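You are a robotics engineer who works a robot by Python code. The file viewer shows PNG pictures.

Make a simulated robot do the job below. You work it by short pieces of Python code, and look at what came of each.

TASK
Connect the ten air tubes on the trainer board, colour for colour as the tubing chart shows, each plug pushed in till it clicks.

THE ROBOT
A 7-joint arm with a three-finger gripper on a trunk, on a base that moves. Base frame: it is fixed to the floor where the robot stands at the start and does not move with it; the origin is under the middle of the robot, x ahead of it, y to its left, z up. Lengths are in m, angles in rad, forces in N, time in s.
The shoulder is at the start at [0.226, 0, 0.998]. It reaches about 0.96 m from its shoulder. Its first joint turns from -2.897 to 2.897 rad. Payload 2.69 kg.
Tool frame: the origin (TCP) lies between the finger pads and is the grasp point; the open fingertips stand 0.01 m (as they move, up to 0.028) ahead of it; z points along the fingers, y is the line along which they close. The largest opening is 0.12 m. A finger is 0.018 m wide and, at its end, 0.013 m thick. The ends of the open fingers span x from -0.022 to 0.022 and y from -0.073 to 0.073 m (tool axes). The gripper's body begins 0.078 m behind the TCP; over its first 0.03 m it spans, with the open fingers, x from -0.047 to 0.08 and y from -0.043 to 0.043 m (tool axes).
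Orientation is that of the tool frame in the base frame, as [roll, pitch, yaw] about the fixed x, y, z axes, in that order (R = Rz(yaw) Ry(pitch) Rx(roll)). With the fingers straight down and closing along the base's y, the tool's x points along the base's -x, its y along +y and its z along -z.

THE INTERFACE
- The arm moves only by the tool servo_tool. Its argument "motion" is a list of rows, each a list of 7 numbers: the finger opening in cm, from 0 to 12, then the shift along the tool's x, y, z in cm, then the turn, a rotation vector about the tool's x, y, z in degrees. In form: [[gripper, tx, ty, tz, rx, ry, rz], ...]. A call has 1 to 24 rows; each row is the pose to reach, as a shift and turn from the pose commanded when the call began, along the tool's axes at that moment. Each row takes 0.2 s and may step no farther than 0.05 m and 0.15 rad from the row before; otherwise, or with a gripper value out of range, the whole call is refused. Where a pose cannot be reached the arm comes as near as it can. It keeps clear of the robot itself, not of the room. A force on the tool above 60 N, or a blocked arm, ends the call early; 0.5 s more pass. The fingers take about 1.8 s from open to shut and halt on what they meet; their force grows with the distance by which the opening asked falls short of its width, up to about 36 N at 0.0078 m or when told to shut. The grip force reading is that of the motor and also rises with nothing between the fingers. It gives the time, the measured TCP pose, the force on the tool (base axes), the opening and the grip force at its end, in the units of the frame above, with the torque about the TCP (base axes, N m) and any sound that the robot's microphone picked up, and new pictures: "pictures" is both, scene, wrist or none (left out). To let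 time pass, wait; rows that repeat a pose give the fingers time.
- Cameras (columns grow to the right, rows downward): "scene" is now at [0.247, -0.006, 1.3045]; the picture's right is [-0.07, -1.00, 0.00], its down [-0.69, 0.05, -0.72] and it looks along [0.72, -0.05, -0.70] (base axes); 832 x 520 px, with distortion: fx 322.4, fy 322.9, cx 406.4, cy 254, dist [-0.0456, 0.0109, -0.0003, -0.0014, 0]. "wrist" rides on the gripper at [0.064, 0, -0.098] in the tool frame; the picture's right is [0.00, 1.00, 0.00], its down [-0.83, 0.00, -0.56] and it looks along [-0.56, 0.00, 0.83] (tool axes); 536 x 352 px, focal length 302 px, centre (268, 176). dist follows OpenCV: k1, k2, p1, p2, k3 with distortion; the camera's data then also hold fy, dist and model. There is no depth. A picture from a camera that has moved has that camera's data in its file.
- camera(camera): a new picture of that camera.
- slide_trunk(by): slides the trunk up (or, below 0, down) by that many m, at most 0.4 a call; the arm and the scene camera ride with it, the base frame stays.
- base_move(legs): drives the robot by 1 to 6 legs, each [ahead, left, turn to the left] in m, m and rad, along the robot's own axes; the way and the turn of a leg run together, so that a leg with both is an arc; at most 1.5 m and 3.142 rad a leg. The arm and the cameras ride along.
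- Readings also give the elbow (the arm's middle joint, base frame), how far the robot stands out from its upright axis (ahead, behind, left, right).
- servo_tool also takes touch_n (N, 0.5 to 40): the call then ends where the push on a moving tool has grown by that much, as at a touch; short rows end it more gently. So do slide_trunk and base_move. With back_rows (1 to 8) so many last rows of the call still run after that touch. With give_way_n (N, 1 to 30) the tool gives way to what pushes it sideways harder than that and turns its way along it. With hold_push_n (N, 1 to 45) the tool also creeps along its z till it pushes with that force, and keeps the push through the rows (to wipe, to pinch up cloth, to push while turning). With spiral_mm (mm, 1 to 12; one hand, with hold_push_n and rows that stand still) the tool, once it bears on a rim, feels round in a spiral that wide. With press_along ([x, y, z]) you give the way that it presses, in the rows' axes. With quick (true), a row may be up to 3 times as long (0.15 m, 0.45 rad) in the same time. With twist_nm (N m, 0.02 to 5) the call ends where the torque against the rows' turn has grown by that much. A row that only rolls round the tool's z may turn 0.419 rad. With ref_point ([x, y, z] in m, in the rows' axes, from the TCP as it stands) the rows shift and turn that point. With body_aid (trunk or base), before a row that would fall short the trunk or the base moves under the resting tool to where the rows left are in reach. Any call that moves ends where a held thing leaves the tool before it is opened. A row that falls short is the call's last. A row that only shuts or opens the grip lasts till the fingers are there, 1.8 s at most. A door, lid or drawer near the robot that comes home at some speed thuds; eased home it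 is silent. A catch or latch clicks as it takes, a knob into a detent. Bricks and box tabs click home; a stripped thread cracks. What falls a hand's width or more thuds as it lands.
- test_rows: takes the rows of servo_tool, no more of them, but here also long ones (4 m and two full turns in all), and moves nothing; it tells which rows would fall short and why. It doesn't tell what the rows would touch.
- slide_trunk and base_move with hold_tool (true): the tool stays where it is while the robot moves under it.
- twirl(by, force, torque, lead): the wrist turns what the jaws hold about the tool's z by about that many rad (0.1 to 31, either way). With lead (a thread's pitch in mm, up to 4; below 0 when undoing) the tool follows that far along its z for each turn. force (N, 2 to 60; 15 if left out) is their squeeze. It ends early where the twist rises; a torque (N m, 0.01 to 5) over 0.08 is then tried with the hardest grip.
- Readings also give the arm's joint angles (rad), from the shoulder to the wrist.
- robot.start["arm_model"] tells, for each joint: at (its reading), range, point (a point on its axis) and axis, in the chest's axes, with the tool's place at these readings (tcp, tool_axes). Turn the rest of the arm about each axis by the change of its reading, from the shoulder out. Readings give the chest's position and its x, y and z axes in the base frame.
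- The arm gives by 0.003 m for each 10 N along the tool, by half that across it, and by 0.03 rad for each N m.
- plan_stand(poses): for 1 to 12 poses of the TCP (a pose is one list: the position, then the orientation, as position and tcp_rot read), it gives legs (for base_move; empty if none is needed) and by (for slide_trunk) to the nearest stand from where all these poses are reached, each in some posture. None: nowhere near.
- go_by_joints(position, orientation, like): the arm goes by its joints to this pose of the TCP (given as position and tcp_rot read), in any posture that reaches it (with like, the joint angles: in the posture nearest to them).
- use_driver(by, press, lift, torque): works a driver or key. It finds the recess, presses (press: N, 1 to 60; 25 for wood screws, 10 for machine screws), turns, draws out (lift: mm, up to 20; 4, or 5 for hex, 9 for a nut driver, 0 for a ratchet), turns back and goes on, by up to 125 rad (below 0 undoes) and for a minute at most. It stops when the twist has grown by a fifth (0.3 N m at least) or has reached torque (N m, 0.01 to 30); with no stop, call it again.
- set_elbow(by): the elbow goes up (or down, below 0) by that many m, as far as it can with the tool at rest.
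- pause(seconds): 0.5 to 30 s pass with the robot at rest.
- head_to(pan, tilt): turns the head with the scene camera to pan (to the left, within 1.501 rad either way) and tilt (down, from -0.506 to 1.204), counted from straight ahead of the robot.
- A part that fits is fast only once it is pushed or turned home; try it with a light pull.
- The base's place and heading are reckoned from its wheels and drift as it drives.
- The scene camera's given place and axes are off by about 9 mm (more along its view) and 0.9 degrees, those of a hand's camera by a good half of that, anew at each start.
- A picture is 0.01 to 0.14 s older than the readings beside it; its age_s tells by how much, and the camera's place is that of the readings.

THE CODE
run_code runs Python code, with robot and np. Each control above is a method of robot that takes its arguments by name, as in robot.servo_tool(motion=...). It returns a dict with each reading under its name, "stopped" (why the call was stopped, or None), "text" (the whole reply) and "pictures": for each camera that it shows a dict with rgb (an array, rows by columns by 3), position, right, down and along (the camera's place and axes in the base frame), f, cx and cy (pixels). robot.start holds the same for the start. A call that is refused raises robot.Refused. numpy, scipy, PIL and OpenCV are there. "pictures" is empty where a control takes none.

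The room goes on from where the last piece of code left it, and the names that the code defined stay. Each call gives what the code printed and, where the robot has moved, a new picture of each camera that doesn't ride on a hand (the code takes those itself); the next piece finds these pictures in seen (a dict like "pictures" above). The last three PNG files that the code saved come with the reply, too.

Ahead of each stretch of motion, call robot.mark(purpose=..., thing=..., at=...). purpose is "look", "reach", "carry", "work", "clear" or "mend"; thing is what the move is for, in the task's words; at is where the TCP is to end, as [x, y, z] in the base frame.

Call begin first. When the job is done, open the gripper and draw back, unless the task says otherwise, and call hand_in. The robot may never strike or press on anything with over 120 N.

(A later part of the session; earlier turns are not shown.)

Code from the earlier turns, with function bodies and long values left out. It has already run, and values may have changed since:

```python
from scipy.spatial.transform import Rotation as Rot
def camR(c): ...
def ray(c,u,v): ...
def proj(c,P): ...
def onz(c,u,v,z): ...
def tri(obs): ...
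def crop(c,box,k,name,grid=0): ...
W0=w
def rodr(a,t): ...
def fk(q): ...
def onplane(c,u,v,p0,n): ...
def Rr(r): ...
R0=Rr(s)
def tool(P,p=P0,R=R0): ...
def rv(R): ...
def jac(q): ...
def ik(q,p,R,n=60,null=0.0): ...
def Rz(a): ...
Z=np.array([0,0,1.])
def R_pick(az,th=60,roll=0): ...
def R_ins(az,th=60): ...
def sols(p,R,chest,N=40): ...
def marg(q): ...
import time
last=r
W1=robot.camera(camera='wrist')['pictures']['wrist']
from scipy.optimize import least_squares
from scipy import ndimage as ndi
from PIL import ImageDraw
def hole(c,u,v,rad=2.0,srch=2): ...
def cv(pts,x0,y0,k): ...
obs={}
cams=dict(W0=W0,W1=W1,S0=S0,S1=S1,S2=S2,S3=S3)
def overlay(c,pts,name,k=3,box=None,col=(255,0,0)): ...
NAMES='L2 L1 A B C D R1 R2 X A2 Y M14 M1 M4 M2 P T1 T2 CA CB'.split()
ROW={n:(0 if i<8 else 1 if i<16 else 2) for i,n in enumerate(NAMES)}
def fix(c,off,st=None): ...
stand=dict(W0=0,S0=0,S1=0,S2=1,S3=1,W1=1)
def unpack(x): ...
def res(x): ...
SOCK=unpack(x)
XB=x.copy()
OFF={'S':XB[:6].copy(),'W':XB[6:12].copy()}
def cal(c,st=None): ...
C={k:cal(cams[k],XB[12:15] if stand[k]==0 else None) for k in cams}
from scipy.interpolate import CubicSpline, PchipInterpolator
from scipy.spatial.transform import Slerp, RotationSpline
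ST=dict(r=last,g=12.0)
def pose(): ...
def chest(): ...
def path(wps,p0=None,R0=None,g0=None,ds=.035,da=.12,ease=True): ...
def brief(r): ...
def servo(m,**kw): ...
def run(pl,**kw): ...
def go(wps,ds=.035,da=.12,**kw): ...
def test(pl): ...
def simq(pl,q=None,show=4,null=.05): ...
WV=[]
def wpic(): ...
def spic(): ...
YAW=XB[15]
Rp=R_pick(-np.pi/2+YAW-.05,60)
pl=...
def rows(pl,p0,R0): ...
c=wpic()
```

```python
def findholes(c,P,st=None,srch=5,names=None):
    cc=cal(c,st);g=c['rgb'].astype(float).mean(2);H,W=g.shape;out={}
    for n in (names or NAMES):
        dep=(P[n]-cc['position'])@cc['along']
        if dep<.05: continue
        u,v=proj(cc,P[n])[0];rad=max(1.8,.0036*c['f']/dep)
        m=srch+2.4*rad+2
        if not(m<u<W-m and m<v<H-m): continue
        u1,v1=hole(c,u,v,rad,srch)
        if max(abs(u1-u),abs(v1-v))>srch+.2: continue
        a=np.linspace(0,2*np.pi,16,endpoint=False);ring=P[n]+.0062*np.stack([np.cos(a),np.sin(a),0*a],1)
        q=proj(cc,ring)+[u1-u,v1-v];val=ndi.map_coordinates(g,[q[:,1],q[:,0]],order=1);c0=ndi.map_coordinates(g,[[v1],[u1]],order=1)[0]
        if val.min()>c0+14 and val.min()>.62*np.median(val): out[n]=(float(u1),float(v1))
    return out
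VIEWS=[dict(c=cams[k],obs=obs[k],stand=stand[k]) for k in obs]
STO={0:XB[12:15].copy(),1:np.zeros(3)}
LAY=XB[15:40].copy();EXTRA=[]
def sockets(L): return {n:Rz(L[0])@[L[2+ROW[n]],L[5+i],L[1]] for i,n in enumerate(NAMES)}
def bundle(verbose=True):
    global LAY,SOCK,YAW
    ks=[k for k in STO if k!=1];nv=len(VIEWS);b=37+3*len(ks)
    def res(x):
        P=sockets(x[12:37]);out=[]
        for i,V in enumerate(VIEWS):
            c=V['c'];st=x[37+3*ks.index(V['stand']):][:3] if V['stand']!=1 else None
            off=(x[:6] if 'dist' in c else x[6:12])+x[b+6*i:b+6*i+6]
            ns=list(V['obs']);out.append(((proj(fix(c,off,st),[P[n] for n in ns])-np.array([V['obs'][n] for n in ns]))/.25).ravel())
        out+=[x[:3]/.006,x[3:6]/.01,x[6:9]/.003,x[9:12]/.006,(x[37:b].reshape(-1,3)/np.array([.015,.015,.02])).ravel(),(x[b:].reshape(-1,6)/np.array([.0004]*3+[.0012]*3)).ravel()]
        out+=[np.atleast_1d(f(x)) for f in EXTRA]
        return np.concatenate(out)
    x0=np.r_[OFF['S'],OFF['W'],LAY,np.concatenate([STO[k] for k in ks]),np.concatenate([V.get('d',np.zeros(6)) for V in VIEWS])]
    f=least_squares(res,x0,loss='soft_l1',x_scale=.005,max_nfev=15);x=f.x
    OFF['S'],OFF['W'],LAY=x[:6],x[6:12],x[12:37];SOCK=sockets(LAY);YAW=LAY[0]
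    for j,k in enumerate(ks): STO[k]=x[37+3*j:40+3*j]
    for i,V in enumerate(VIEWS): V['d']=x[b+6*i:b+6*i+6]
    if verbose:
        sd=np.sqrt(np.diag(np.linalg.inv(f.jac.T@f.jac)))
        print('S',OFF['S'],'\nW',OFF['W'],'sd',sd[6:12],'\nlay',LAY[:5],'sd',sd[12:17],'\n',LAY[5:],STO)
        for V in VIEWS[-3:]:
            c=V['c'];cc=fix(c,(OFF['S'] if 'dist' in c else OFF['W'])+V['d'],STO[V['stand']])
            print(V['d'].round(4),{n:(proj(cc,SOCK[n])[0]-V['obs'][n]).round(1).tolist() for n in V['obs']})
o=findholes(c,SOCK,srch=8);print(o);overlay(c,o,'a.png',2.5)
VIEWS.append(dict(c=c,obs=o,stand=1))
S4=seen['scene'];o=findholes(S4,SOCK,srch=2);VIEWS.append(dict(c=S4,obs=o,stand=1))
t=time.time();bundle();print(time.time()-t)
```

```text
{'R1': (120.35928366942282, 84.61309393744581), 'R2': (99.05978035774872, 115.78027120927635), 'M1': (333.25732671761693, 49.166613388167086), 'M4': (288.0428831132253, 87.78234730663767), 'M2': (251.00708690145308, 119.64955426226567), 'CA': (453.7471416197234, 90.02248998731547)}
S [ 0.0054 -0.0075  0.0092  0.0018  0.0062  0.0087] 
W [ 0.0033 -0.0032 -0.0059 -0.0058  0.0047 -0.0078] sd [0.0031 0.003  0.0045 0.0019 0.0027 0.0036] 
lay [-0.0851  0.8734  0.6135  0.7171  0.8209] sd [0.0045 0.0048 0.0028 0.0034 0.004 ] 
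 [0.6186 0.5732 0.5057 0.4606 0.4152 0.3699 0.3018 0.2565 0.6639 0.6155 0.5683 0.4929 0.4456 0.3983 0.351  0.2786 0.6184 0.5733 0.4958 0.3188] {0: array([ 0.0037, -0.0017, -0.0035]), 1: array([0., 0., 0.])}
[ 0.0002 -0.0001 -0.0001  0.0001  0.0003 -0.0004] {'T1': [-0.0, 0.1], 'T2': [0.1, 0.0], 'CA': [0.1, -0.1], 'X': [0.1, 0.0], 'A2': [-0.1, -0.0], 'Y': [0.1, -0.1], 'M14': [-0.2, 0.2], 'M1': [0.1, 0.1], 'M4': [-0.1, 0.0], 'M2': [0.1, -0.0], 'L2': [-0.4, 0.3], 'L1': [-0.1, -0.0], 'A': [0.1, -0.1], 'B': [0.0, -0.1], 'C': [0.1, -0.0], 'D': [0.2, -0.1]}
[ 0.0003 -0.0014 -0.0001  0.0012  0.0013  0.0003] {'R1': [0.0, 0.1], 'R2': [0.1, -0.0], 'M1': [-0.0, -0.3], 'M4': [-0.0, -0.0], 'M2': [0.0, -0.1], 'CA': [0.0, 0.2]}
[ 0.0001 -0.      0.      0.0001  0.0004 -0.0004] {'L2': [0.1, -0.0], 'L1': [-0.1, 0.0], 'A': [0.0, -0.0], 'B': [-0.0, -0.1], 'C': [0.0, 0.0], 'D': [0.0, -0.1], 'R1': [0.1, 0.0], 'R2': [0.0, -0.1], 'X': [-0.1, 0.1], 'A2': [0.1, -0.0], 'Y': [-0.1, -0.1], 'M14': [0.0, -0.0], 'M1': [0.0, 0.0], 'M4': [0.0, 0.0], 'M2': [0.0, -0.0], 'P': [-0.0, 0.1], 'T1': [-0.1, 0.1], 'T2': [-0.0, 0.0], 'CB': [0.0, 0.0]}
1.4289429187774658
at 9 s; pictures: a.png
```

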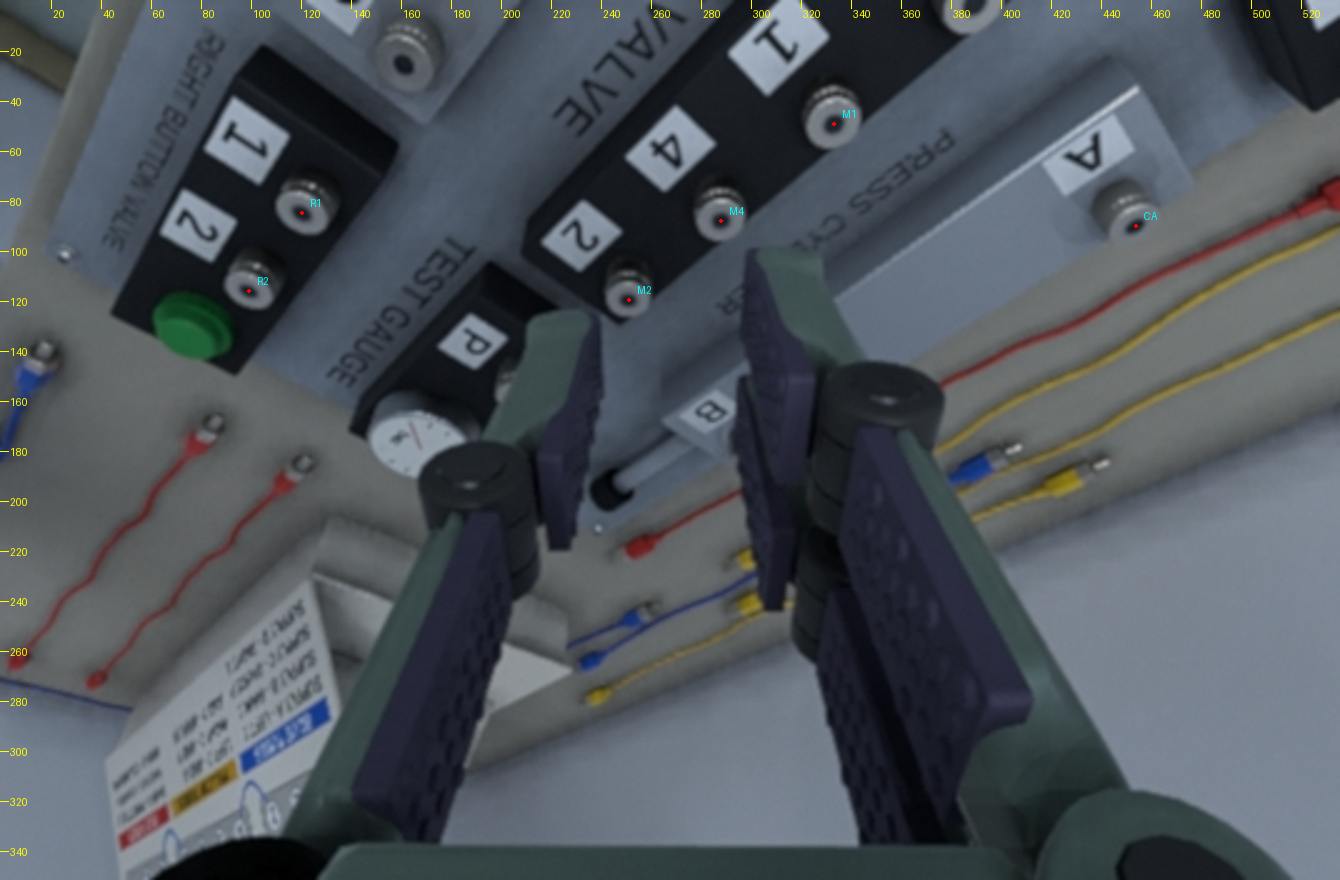

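```python
W2=c
crop(W2,(200,85,345,255),7,'a.png',10)
crop(W1,(380,105,520,295),6,'b.png',10)
crop(W1,(30,130,150,270),7,'c.png',10)
print({a:b for a,b in W2.items() if a not in('rgb','r')})
p,R=pose();print(tool(W2['position'],p,R),R.T@camR(W2))
p,R=np.array(last['position']),Rr(last);print(tool(W1['position'],p,R),R.T@camR(W1))
print(tool(W0['position']),R0.T@camR(W0))
```

```text
{'position': array([0.6453, 0.4283, 1.0989]), 'right': array([0.7793, 0.6267, 0.0032]), 'down': array([ 0.4129, -0.5172,  0.7498]), 'along': array([ 0.4714, -0.5829, -0.6617]), 'f': 302.3, 'cx': 268.0, 'cy': 176.0, 'age_s': 0.04, 'stand': 1}
[ 0.0656 -0.0004 -0.0997] [[ 0.007  -0.8312 -0.556 ]
 [ 1.      0.0061  0.0035]
 [ 0.0004 -0.5561  0.8311]]
[ 0.0646  0.     -0.0972] [[ 0.0058 -0.8315 -0.5555]
 [ 1.      0.004   0.0044]
 [-0.0015 -0.5555  0.8315]]
[ 0.064   0.0003 -0.0988] [[ 0.0046 -0.8319 -0.5549]
 [ 1.      0.0048  0.0012]
 [ 0.0016 -0.5549  0.832 ]]
at 9 s; pictures: a.png, b.png, c.png
```

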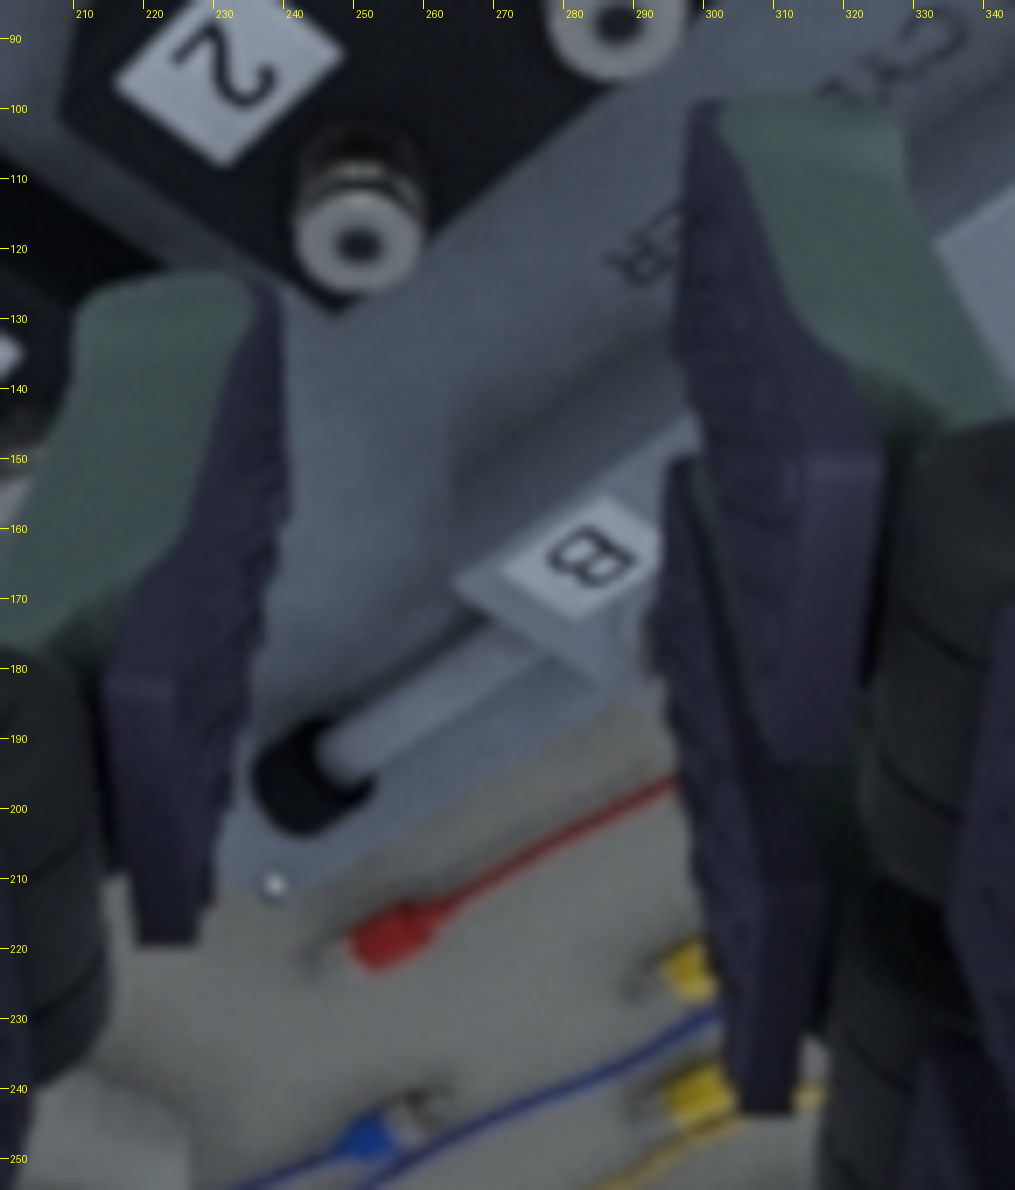

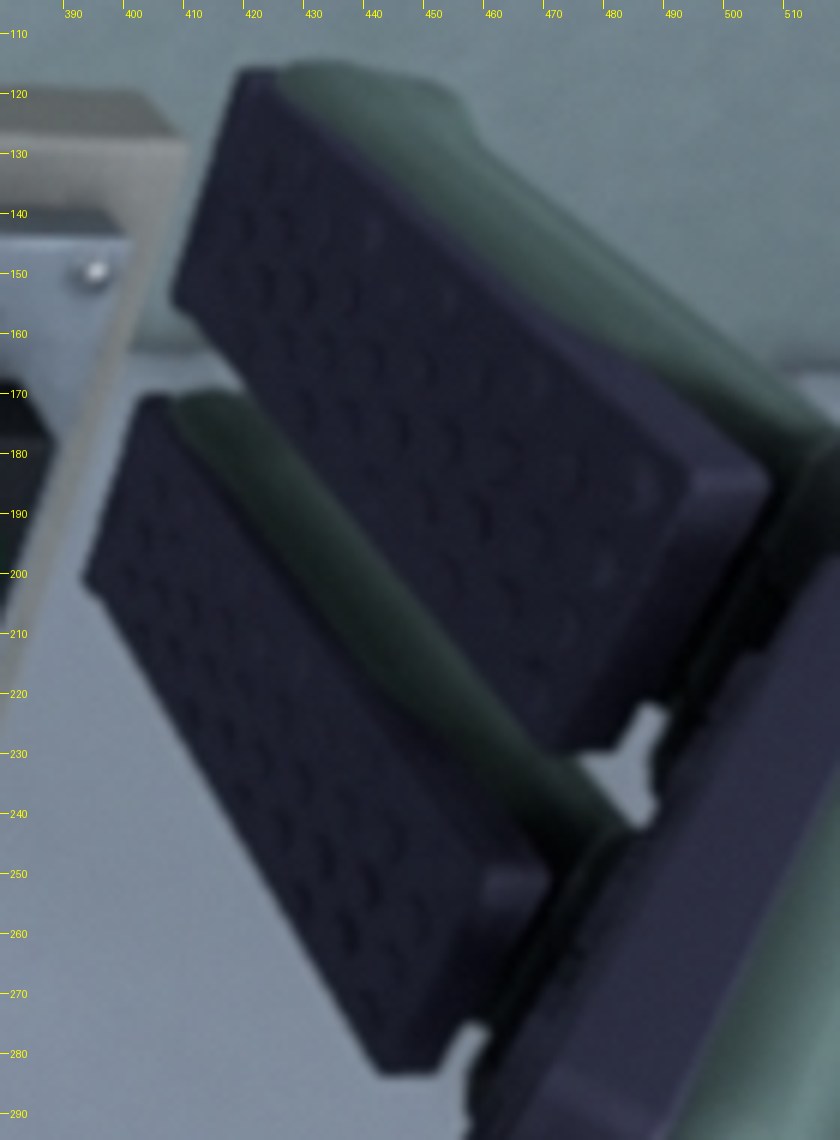

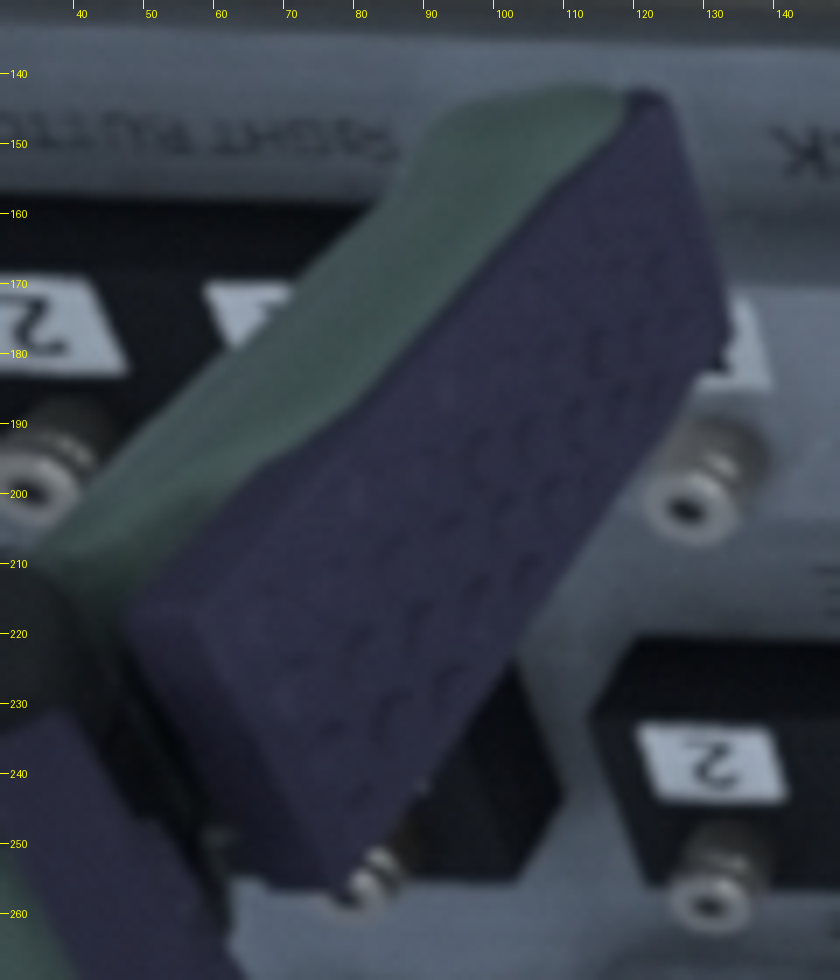

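```python
from scipy.linalg import polar
MR=polar(np.array([[0.0055,-0.8315,-0.5555],[1,0.0046,0.003],[0,-0.5555,0.8315]]))[0];MP=np.array([0.0643,0,-0.0984])
TC=dict(position=MP,right=MR[:,0],down=MR[:,1],along=MR[:,2],f=302.3,cx=268.,cy=176.)
padobs=[(.12,[(1,1,1,0,418.7,115.5),(1,1,-1,0,407.7,154.5),(1,-1,1,0,402.3,170),(1,-1,-1,0,393,201),(1,1,1,1,494,182),(1,1,-1,1,471,229.5),(1,-1,1,1,460,249),(1,-1,-1,1,442.5,283.5),(-1,0,1,0,125,142.3),(-1,0,-1,0,134,176.5),(-1,0,1,1,57.5,215.5),(-1,0,-1,1,78,256.5)]),
(.0264,[(1,1,1,0,297.7,98.5),(1,1,-1,0,295.5,135),(1,-1,1,0,294.6,149.8),(1,-1,-1,0,292.2,179),(1,1,1,1,314.5,150),(1,1,-1,1,310,193.5),(1,-1,1,1,308,211),(1,-1,-1,1,305,243.5),(-1,0,1,0,239.3,125),(-1,0,-1,0,241.3,157),(-1,0,1,1,224.5,181.5),(-1,0,-1,1,227.8,219.7)])]
def padres(off,k):
    cc=fix(TC,off);out=[]
    for j,(op,L) in enumerate(padobs):
        for sy,f_,e,b,u,v in L:
            out.append(proj(cc,[f_*k[0]+e*k[1],sy*(op+k[5+j])/2,k[2+j]-b*k[4]])[0]-[u,v])
    return np.concatenate(out)
def r2(x): return np.r_[padres(x[:6],x[6:])/.5,x[:3]/.005,x[3:6]/.008,(x[6]-.013)/.0004,(x[8]-.010)/.0004,x[11:13]/.0006]
f=least_squares(r2,np.r_[np.zeros(6),.013,.009,.01,.027,.05,0,0],x_scale=.003)
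print(f.x,np.sqrt(np.diag(np.linalg.inv(f.jac.T@f.jac))),padres(f.x[:6],f.x[6:]).round(1),sep='\n')
PK=f.x[6:].copy();H=(f.jac.T@f.jac);Cov=np.linalg.inv(H)[:6,:6];PW=np.linalg.cholesky(np.linalg.inv(Cov+np.diag([.0002]*3+[.0005]*3)**2)).T;PM=f.x[:6].copy()
EXTRA[:]=[lambda x:PW@(x[6:12]-PM)]
bundle()
```

```text
[-0.0013  0.0025 -0.005   0.0193  0.0089 -0.0029  0.0125  0.0085  0.01    0.0281  0.0473 -0.0004  0.0017]
[0.0003 0.0004 0.0007 0.0021 0.0019 0.0008 0.0001 0.0001 0.0004 0.0004 0.0003 0.0006 0.0002]
[-0.3  0.4 -0.4 -1.   0.2 -0.4  0.5 -0.8 -0.1  0.1 -0.9  0.1  0.5 -0.1  0.3  0.8 -0.9 -0.7 -0.6 -0.5  0.8  0.1 -0.2  0.7  1.8  1.4  1.5 -0.4  1.4 -0.1  1.7
 -0.4 -1.  -1.  -1.1 -0.7 -1.  -0.  -1.6  1.4 -1.7  0.4 -2.3  0.1  2.1 -0.1  1.6  0.3]
S [ 0.0062 -0.0077  0.0102  0.0018  0.0114  0.0143] 
W [-0.0005 -0.0005 -0.005  -0.0048  0.0024 -0.0019] sd [0.0003 0.0005 0.0012 0.0018 0.0017 0.0013] 
lay [-0.0933  0.8767  0.6092  0.7119  0.815 ] sd [0.0018 0.0015 0.0009 0.001  0.0012] 
 [0.6182 0.5731 0.5061 0.4613 0.4163 0.3714 0.3039 0.2591 0.6632 0.6152 0.5683 0.4935 0.4466 0.3996 0.3528 0.281  0.6181 0.5734 0.4966 0.3209] {0: array([ 0.0021,  0.0008, -0.0042]), 1: array([0., 0., 0.])}
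[ 0.0001 -0.0001 -0.0001 -0.     -0.0001 -0.0005] {'T1': [0.0, 0.1], 'T2': [0.1, 0.0], 'CA': [0.1, -0.1], 'X': [0.1, 0.0], 'A2': [-0.1, -0.0], 'Y': [0.1, -0.0], 'M14': [-0.2, 0.2], 'M1': [0.1, 0.1], 'M4': [-0.1, 0.0], 'M2': [0.0, -0.0], 'L2': [-0.3, 0.3], 'L1': [-0.1, -0.0], 'A': [0.1, -0.1], 'B': [0.0, -0.1], 'C': [0.1, -0.0], 'D': [0.1, -0.1]}
[ 0.0002 -0.0008  0.0001  0.001   0.0003  0.0003] {'R1': [0.1, 0.1], 'R2': [-0.0, -0.0], 'M1': [0.0, -0.2], 'M4': [0.0, -0.0], 'M2': [0.0, -0.1], 'CA': [-0.1, 0.1]}
[-0.      0.      0.0001 -0.0001  0.0001 -0.0004] {'L2': [0.2, -0.0], 'L1': [-0.1, 0.0], 'A': [0.0, -0.0], 'B': [-0.0, -0.1], 'C': [0.0, 0.0], 'D': [0.0, -0.1], 'R1': [0.0, 0.0], 'R2': [-0.1, -0.0], 'X': [-0.0, 0.1], 'A2': [0.1, -0.0], 'Y': [-0.1, -0.0], 'M14': [0.0, -0.0], 'M1': [-0.0, 0.0], 'M4': [0.0, 0.0], 'M2': [0.0, -0.0], 'P': [-0.0, 0.1], 'T1': [-0.1, 0.1], 'T2': [-0.0, 0.0], 'CB': [0.0, -0.0]}
at 9 s; pictures: none, as the robot has not moved
```

```python
def padres(off,k):
    cc=fix(TC,off);out=[]
    for j,(op,L) in enumerate(padobs):
        for sy,f_,e,b,u,v in L:
            out.append(proj(cc,[f_*k[0]+e*k[1],sy*(op+k[5+j]+b*k[7+j])/2,k[2+j]-b*k[4]])[0]-[u,v])
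    return np.concatenate(out)
def r2(x): return np.r_[padres(x[:6],x[6:])/.5,x[:3]/.005,x[3:6]/.008,(x[6]-.013)/.0004,(x[8]-.010)/.0004,x[11:13]/.001,x[13:]/.003]
f=least_squares(r2,np.r_[np.zeros(6),.013,.009,.01,.027,.05,0,0,0,0],x_scale=.003)
print(f.x,np.sqrt(np.diag(np.linalg.inv(f.jac.T@f.jac))),padres(f.x[:6],f.x[6:]).round(1),sep='\n')
PK=f.x[6:].copy();H=(f.jac.T@f.jac);Cov=np.linalg.inv(H)[:6,:6];PW=np.linalg.cholesky(np.linalg.inv(2*Cov+np.diag([.0002]*3+[.0005]*3)**2)).T;PM=f.x[:6].copy()
bundle()
C={k:cal(cams[k],STO[stand[k]]) for k in cams}
print(tri([(C['S1'],656,207.5),(C['S0'],343.5,217.5),(C['W0'],189,308.5),(cal(W2),255,218.5)]))
print(tri([(C['S1'],627,277),(C['W0'],142,232),(C['S0'],359,279),(C['S3'],459.5,306.5)]))
```

```text
[-0.0005 -0.0002 -0.0058  0.0005  0.0024 -0.0025  0.0128  0.0087  0.01    0.028   0.0463 -0.0001  0.0001  0.0025  0.0032]
[0.0003 0.0005 0.0011 0.0036 0.002  0.0008 0.0001 0.0001 0.0004 0.0005 0.0004 0.0009 0.0003 0.0004 0.0003]
[ 0.2  0.3 -0.4 -0.6  0.1  0.   0.1 -0.3  0.7  0.5 -0.8  0.2  0.4 -0.3 -0.1 -0.1 -0.4 -0.1  0.4  0.2  0.3  0.1  0.  -0.1  0.   0.8 -0.1 -0.4 -0.2 -0.1  0.3
 -0.2  0.1 -0.8 -0.  -0.6  0.  -0.1 -0.6  0.9  0.2  0.3 -0.3  0.4 -0.2  0.1 -0.1  0.1]
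S [ 0.0058 -0.0078  0.0091  0.0022  0.0111  0.0139] 
W [-0.0004 -0.0011 -0.0066 -0.0062  0.0016 -0.0022] sd [0.0003 0.0005 0.0013 0.0017 0.0015 0.0011] 
lay [-0.0927  0.8781  0.6085  0.7112  0.8142] sd [0.0017 0.0015 0.0008 0.001  0.0012] 
 [0.618  0.5729 0.506  0.4613 0.4163 0.3715 0.304  0.2593 0.663  0.615  0.5682 0.4934 0.4466 0.3997 0.3529 0.2812 0.618  0.5732 0.4965 0.321 ] {0: array([ 0.0024,  0.0014, -0.0041]), 1: array([0., 0., 0.])}
[ 0.0001 -0.0001 -0.0001  0.     -0.0001 -0.0004] {'T1': [0.0, 0.1], 'T2': [0.1, 0.0], 'CA': [0.1, -0.2], 'X': [0.1, 0.0], 'A2': [-0.1, -0.0], 'Y': [0.1, -0.1], 'M14': [-0.2, 0.2], 'M1': [0.0, 0.1], 'M4': [-0.1, 0.0], 'M2': [0.0, -0.0], 'L2': [-0.4, 0.3], 'L1': [-0.1, -0.0], 'A': [0.1, -0.1], 'B': [0.0, -0.1], 'C': [0.1, -0.0], 'D': [0.1, -0.1]}
[-0.     -0.0004  0.0001  0.0006  0.0001  0.0002] {'R1': [0.0, 0.1], 'R2': [0.1, -0.0], 'M1': [-0.0, -0.2], 'M4': [-0.0, -0.0], 'M2': [0.0, -0.1], 'CA': [-0.0, 0.1]}
[ 0.      0.      0.0001 -0.0001  0.0001 -0.0004] {'L2': [0.2, -0.0], 'L1': [-0.1, 0.0], 'A': [0.0, -0.0], 'B': [-0.1, -0.1], 'C': [0.0, 0.0], 'D': [0.0, -0.1], 'R1': [0.0, 0.0], 'R2': [-0.0, -0.0], 'X': [-0.0, 0.1], 'A2': [0.1, -0.0], 'Y': [-0.1, -0.1], 'M14': [0.0, -0.0], 'M1': [-0.0, 0.0], 'M4': [0.0, 0.0], 'M2': [0.0, -0.0], 'P': [-0.0, 0.1], 'T1': [-0.1, 0.1], 'T2': [-0.0, -0.0], 'CB': [0.0, -0.0]}
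(array([0.8915, 0.091 , 0.8271]), [0.0018, 0.0021, 0.0012, 0.0006])
(array([0.6905, 0.0482, 0.8261]), [0.0004, 0.0012, 0.0004, 0.001])
at 9 s; pictures: none, as the robot has not moved
```

```python
def gpoint(th,s=.0135,n=.0065):
    t=np.radians(th);return np.array([.022,0,.028])+s*np.array([-np.sin(t),0,np.cos(t)])+n*np.array([-np.cos(t),0,-np.sin(t)])
Pb=np.array([.8915,.091,.826]);Rp=R_pick(-np.pi/2+YAW-.05,60);pg=Pb-Rp@gpoint(60);print(pg)
robot.mark(purpose='reach',thing='red air tube, right plug',at=pg.tolist())
go([(pg+[-.01,.03,.095],Rp,2.6),(pg+[0,0,.055],Rp,2.6)])
c=wpic();crop(c,(0,0,536,352),2.5,'a.png',20);crop(c,(208,0,328,120),8,'b.png',10)
```

```text
[0.8927 0.0994 0.8547]
t 11.7 p [0.8927, 0.1012, 0.9112] F [-0.1, 0.1, -0.1] M [-0.02, -0.02, 0.01] open 0.0264 0.1 q [0.58, 1.88, -1.72, 1.13, -1.67, 1.85, -1.04] elbow [0.5722, 0.0862, 1.1046] stop None
   >> joints allow a turn about the tool's z of: [4.014, -1.92]
at 12 s; pictures: scene, a.png, b.png
```

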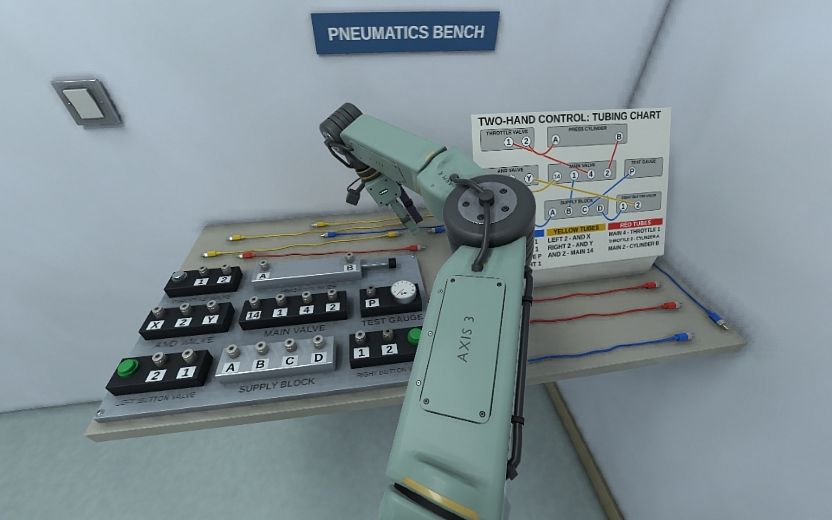

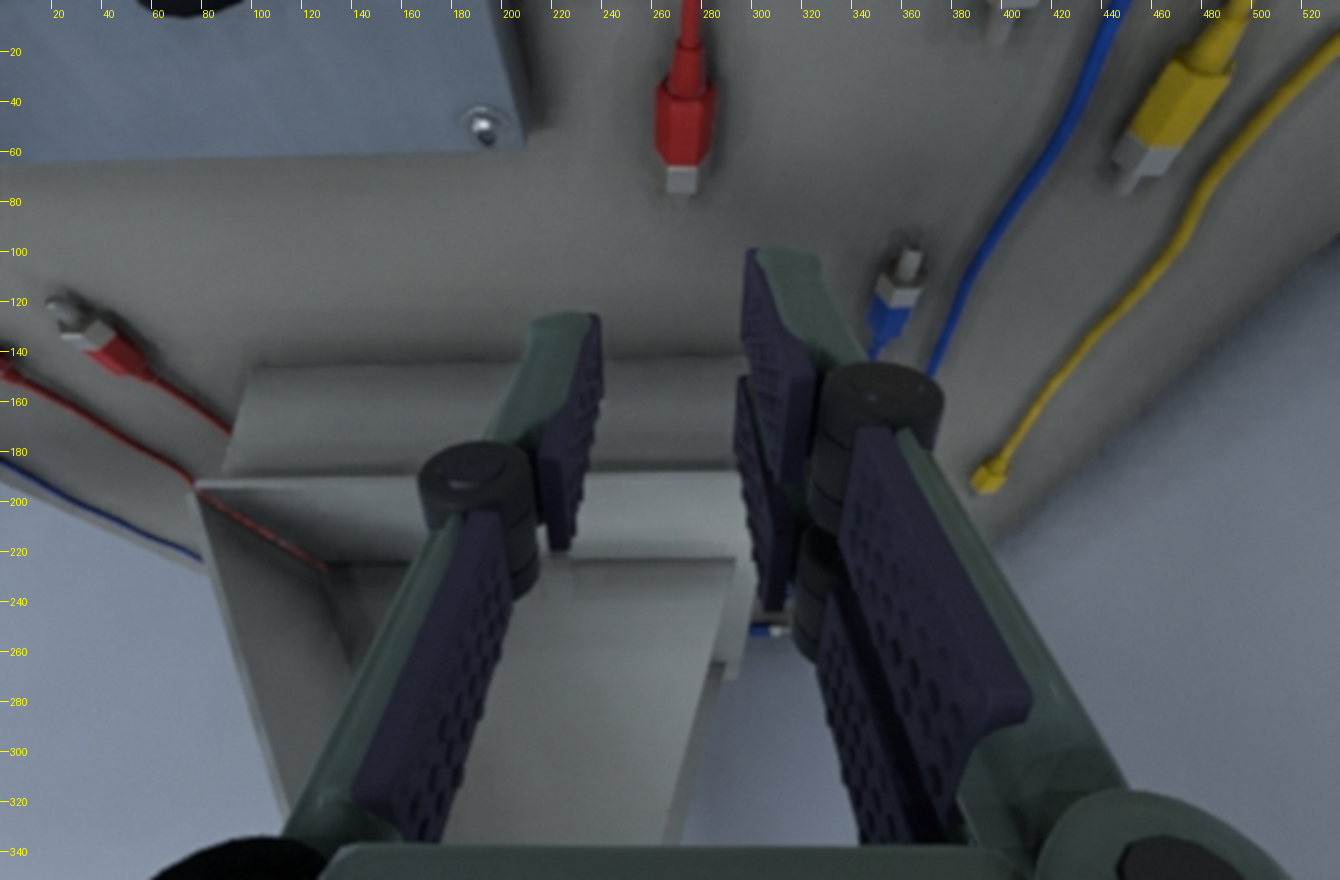

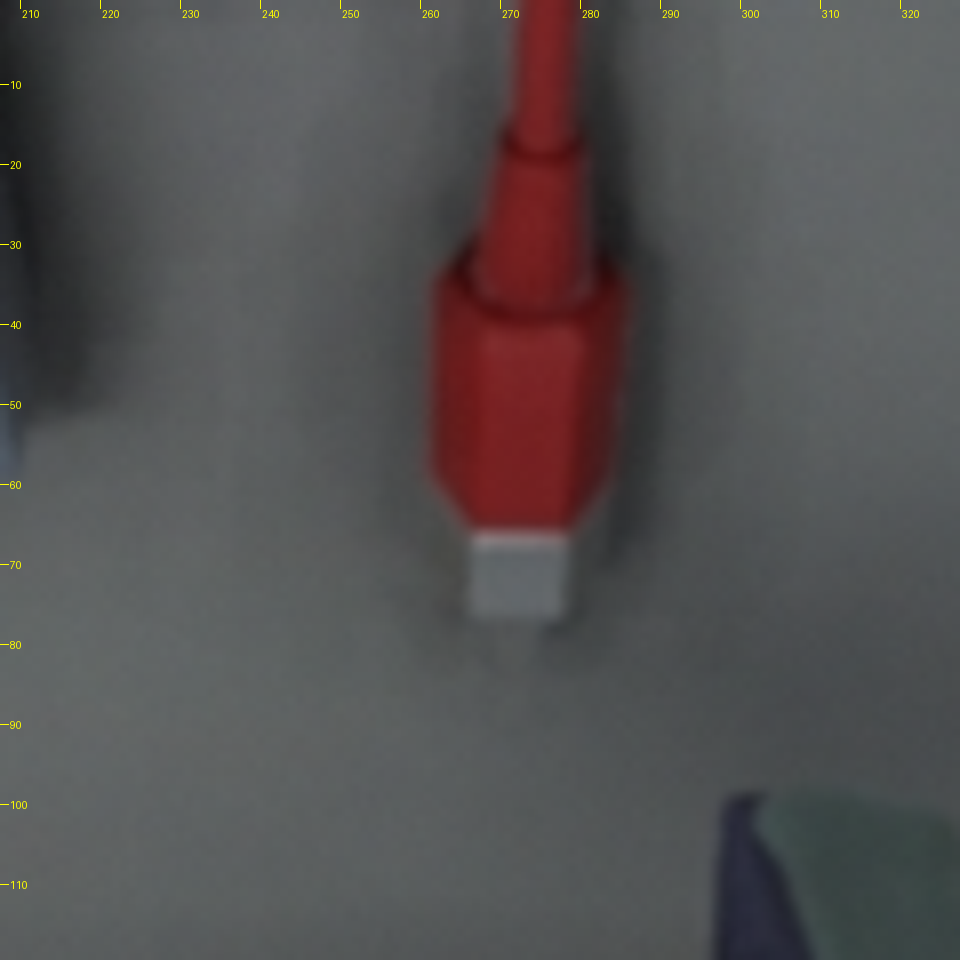

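```python
W3=c;cc=cal(W3)
print('screw',tri([(cc,192.5,50.5),(cal(W2),238.7,210.8),(C['S1'],643.5,210.5),(C['W0'],191.5,300.5)]))
print('yellow',tri([(cc,473,40),(cal(W2),299.5,240.5),(C['S0'],348.5,192.7)]))
print('red',tri([(cc,273.2,46.5),(cal(W2),254.5,218.7),(C['S1'],656,207.5),(C['S0'],343.5,217.5)]))
for zc in (.826,.829):
    A=[onz(cc,*p,zc+.0058) for p in [(267.3,40),(279.5,40.3),(266.5,65.7),(278,65.9),(266,76.7),(277.3,76.9)]]
    B=[onz(cc,*p,zc) for p in [(261.8,33.5),(285.8,34.3),(260.8,58.5),(283.7,59),(275.3,14.5),(271.3,85),(271.8,8),(279.4,8)]]
    print(np.array(A),np.array(B),sep='\n');print('w',np.linalg.norm(A[0]-A[1]),np.linalg.norm(B[0]-B[1]),np.linalg.norm(B[2]-B[3]),'tube',np.linalg.norm(B[6]-B[7]))
g=W3['rgb'].astype(float);g=np.clip((g-40)*3,0,255).astype(np.uint8);crop(g,(243,0,303,100),10,'a.png',10);crop(W3,(420,0,520,90),10,'b.png',10);crop(W3,(330,80,390,150),10,'c.png',10)
```

```text
screw (array([0.8493, 0.1043, 0.8373]), [0.001, 0.0004, 0.0004, 0.0005])
yellow (array([1.0002, 0.082 , 0.8268]), [0.0003, 0.0006, 0.0006])
red (array([0.8909, 0.091 , 0.8279]), [0.0008, 0.0008, 0.0018, 0.0021])
[[0.8887 0.1    0.8318]
 [0.8951 0.099  0.8318]
 [0.8858 0.0823 0.8318]
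 [0.8925 0.0813 0.8318]
 [0.8844 0.0736 0.8318]
 [0.8912 0.0726 0.8318]]
[[0.8856 0.0997 0.826 ]
 [0.8984 0.0976 0.826 ]
 [0.8824 0.0827 0.826 ]
 [0.8959 0.0806 0.826 ]
 [0.894  0.1099 0.826 ]
 [0.8859 0.0598 0.826 ]
 [0.8927 0.1137 0.826 ]
 [0.8964 0.1132 0.826 ]]
w 0.0064805199579679095 0.013015044886352597 0.013583285429124639 tube 0.0037763642818554204
[[0.889  0.1025 0.8348]
 [0.8953 0.1015 0.8348]
 [0.8863 0.0852 0.8348]
 [0.8928 0.0842 0.8348]
 [0.8848 0.0767 0.8348]
 [0.8915 0.0757 0.8348]]
[[0.886  0.1021 0.829 ]
 [0.8985 0.1    0.829 ]
 [0.8829 0.0855 0.829 ]
 [0.896  0.0834 0.829 ]
 [0.8943 0.1121 0.829 ]
 [0.8863 0.0631 0.829 ]
 [0.8929 0.1158 0.829 ]
 [0.8966 0.1153 0.829 ]]
w 0.006336192917975337 0.01273715326891489 0.013293260985030947 tube 0.003695732982656391
at 12 s; pictures: a.png, b.png, c.png
```

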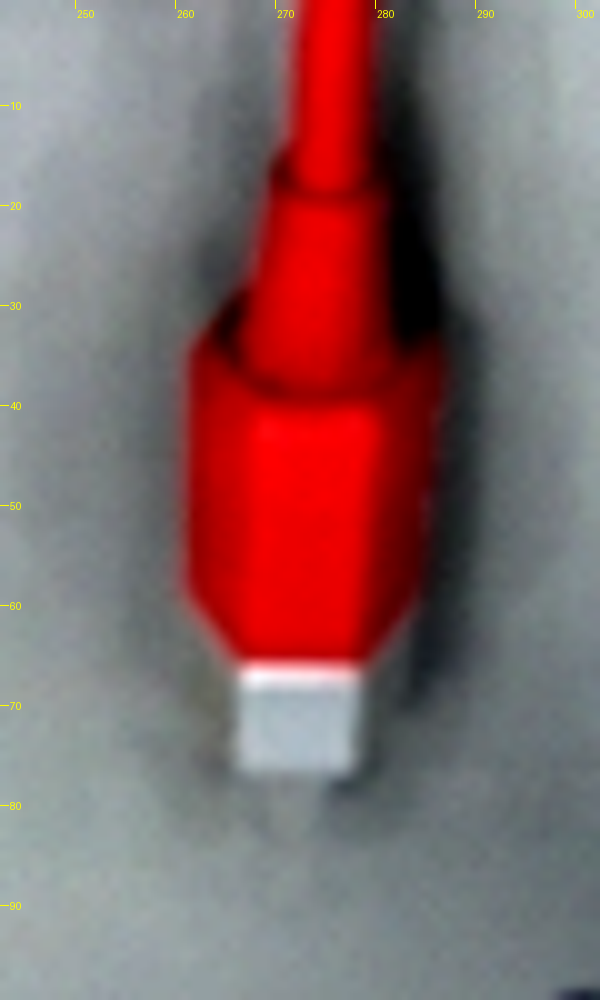

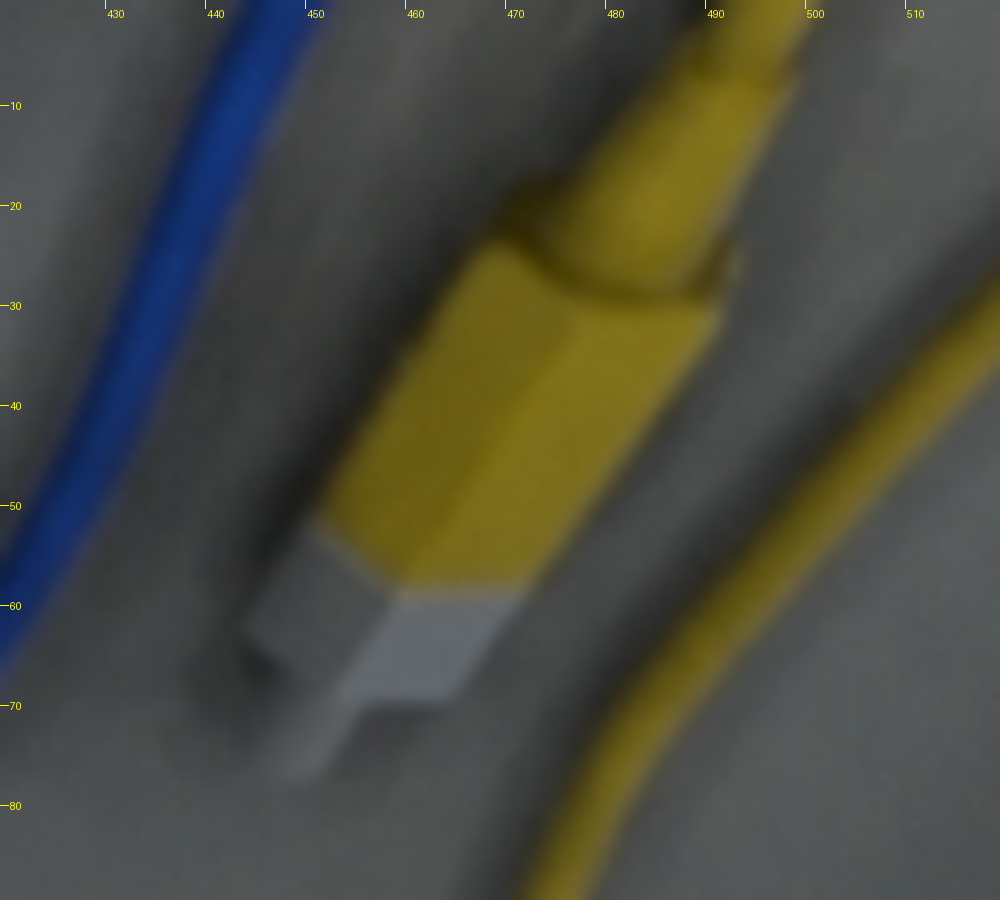

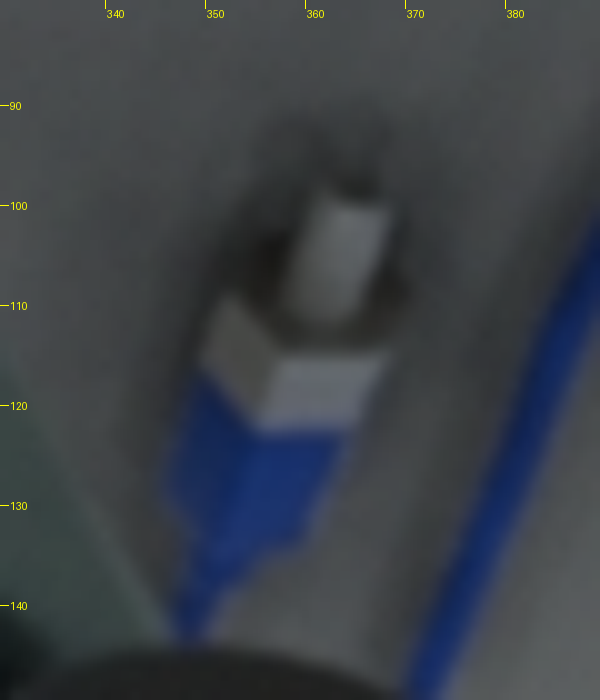

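```python
RH=.0068;AP=RH*np.cos(np.pi/6);LB=.018;LC=.0085;LS=.012;LR=.0105
def colmask(rgb,col):
    f=rgb.astype(float);R,G,B=f[...,0],f[...,1],f[...,2]
    return {'r':R-(G+B)/2,'y':(R+G)/2-B,'b':B-(R+G)/2}[col]
def frame(a,up):
    a=a/np.linalg.norm(a);n=up-a*(up@a);n/=np.linalg.norm(n);return a,n,np.cross(n,a)
def ring(P,a,n,y,s,r,k,ph=0):
    t=np.arange(k)*2*np.pi/k+ph;return P+s*a+r*(np.cos(t)[:,None]*y+np.sin(t)[:,None]*n)
def parts(P,a,up=Z,ph=0):
    a,n,y=frame(a,up);g=lambda s,r,k:ring(P,a,n,y,s,r,k,ph)
    return dict(body=np.vstack([g(0,RH,6),g(LB,RH,6)]),collar=np.vstack([g(LB,RH,6),g(LB+LC,RH,6)]),spig=np.vstack([g(LB+LC,.0028,12),g(LB+LC+LS,.0028,12)]),rel=np.vstack([g(0,.0045,12),g(-LR,.0027,12)]),tube=np.vstack([g(-LR,.002,12),g(-LR-.006,.002,12)]))
from scipy.spatial import ConvexHull
def sdf(uv,G):
    E=ConvexHull(uv).equations;return (G@E[:,:2].T+E[:,2]).max(1)
def drawplug(c,cc,P,a,name,up=Z,ph=0,k=8,m=45,gain=2.2,extra={}):
    u,v=proj(cc,P+.012*a)[0];box=(int(u-m),int(v-m),int(u+m),int(v+m))
    im=crop(np.clip((c['rgb'].astype(float)-15)*gain,0,255).astype(np.uint8),box,k,name,10);d=ImageDraw.Draw(im)
    for nm,X in parts(P,a,up,ph).items():
        uv=proj(cc,X);h=uv[ConvexHull(uv).vertices];q=[tuple(w) for w in (h-box[:2]+.5)*k];d.line(q+q[:1],fill=(0,255,0))
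    for nm,X in extra.items():
        x,y=(proj(cc,X)[0]-box[:2]+.5)*k;d.ellipse([x-3,y-3,x+3,y+3],outline=(255,0,255));d.text((x+5,y),nm,fill=(255,0,255))
    im.save(name)
def plugres(c,cc,col,P0,a0,up=Z):
    """residual function of the coloured outline against the picture"""
    f=c['rgb'].astype(float);m=colmask(c['rgb'],col)/(f.max(2)+12);X=parts(P0,a0,up)
    uv=proj(cc,np.vstack([X['body'],X['rel']]));H,W=m.shape
    lo=np.maximum(uv.min(0)-7,0).astype(int);hi=np.minimum(uv.max(0)+7,[W-1,H-1]).astype(int)
    U,V=np.meshgrid(np.arange(lo[0],hi[0]+1),np.arange(lo[1],hi[1]+1));G=np.c_[U.ravel(),V.ravel()].astype(float)
    G=G[(sdf(uv,G)<5)&(sdf(proj(cc,X['tube']-.002*a0),G)>2.5)];val=m[G[:,1].astype(int),G[:,0].astype(int)]
    hi_=np.median(val[val>.6*np.percentile(val,95)]);lo_=np.median(val[val<.3*hi_]);val=np.clip((val-lo_)/(hi_-lo_),0,1)
    def res(P,a,ph=0,grow=0):
        X=parts(P,a,up,ph);s=lambda k:1/(1+np.exp(np.clip((sdf(proj(cc,X[k]),G)-grow)/.55,-30,30)))
        M=np.maximum(s('body'),np.maximum(s('rel'),s('tube')))
        if (cc['position']-P-LB*a)@a>0:
            M=M*(1-1/(1+np.exp(np.clip((sdf(proj(cc,X['collar']),G)+grow)/.55,-30,30))))
        return M-val
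    return res
def dirv(az,el=0): return np.array([np.cos(az)*np.cos(el),np.sin(az)*np.cos(el),np.sin(el)])
def fitflat(c,col,P0,az0,z,it=3):
    cc=cal(c);x=np.array([P0[0],P0[1],az0])
    for i in range(it):
        rf=plugres(c,cc,col,np.r_[x[:2],z],dirv(x[2]))
        f=least_squares(lambda x:rf(np.r_[x[:2],z],dirv(x[2]),0,.2),x,x_scale=[.001,.001,.05],loss='soft_l1',f_scale=.3,diff_step=None);x=f.x
    return np.r_[x[:2],z],x[2],np.sqrt((f.fun**2).mean())
P,az,e=fitflat(W3,'r',[.892,.0993],-1.725,.8265);print(P,az,e)
TH=65;PH=11
def grasp_pose(P,az,th=TH,ph=PH,s=.0075,n=.0070):
    R=R_pick(az,th,ph);return P-R@gpoint(th,s,n),R
pg,Rg=grasp_pose(P,az);print(pg)
robot.mark(purpose='reach',thing='red air tube, right plug',at=pg.tolist())
go([(pg+[0,0,.016],Rg,2.05)],ds=.02)
W4=wpic();P2,az2,e=fitflat(W4,'r',P,az,.8265);print(P2,az2,e)
drawplug(W4,cal(W4),P2,dirv(az2),'a.png',m=55);drawplug(W3,cal(W3),P,dirv(az),'b.png')
```

```text
[0.8922 0.0993 0.8265] -1.7401751828597896 0.11109191579522451
[0.8869 0.0996 0.8537]
t 13.2 p [0.8867, 0.0989, 0.8691] F [0.9, 1.4, -0.6] M [-0.04, 0.0, -0.02] open 0.021 0.2 q [0.74, 1.84, -1.69, 1.4, -1.73, 1.68, -0.79] elbow [0.5406, 0.0412, 1.0892] stop None
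   >> joints allow a turn about the tool's z of: [3.84, -2.094]
[0.8935 0.1016 0.8265] -1.7515876894558797 0.1437139569827627
at 13 s; pictures: scene, a.png, b.png
```

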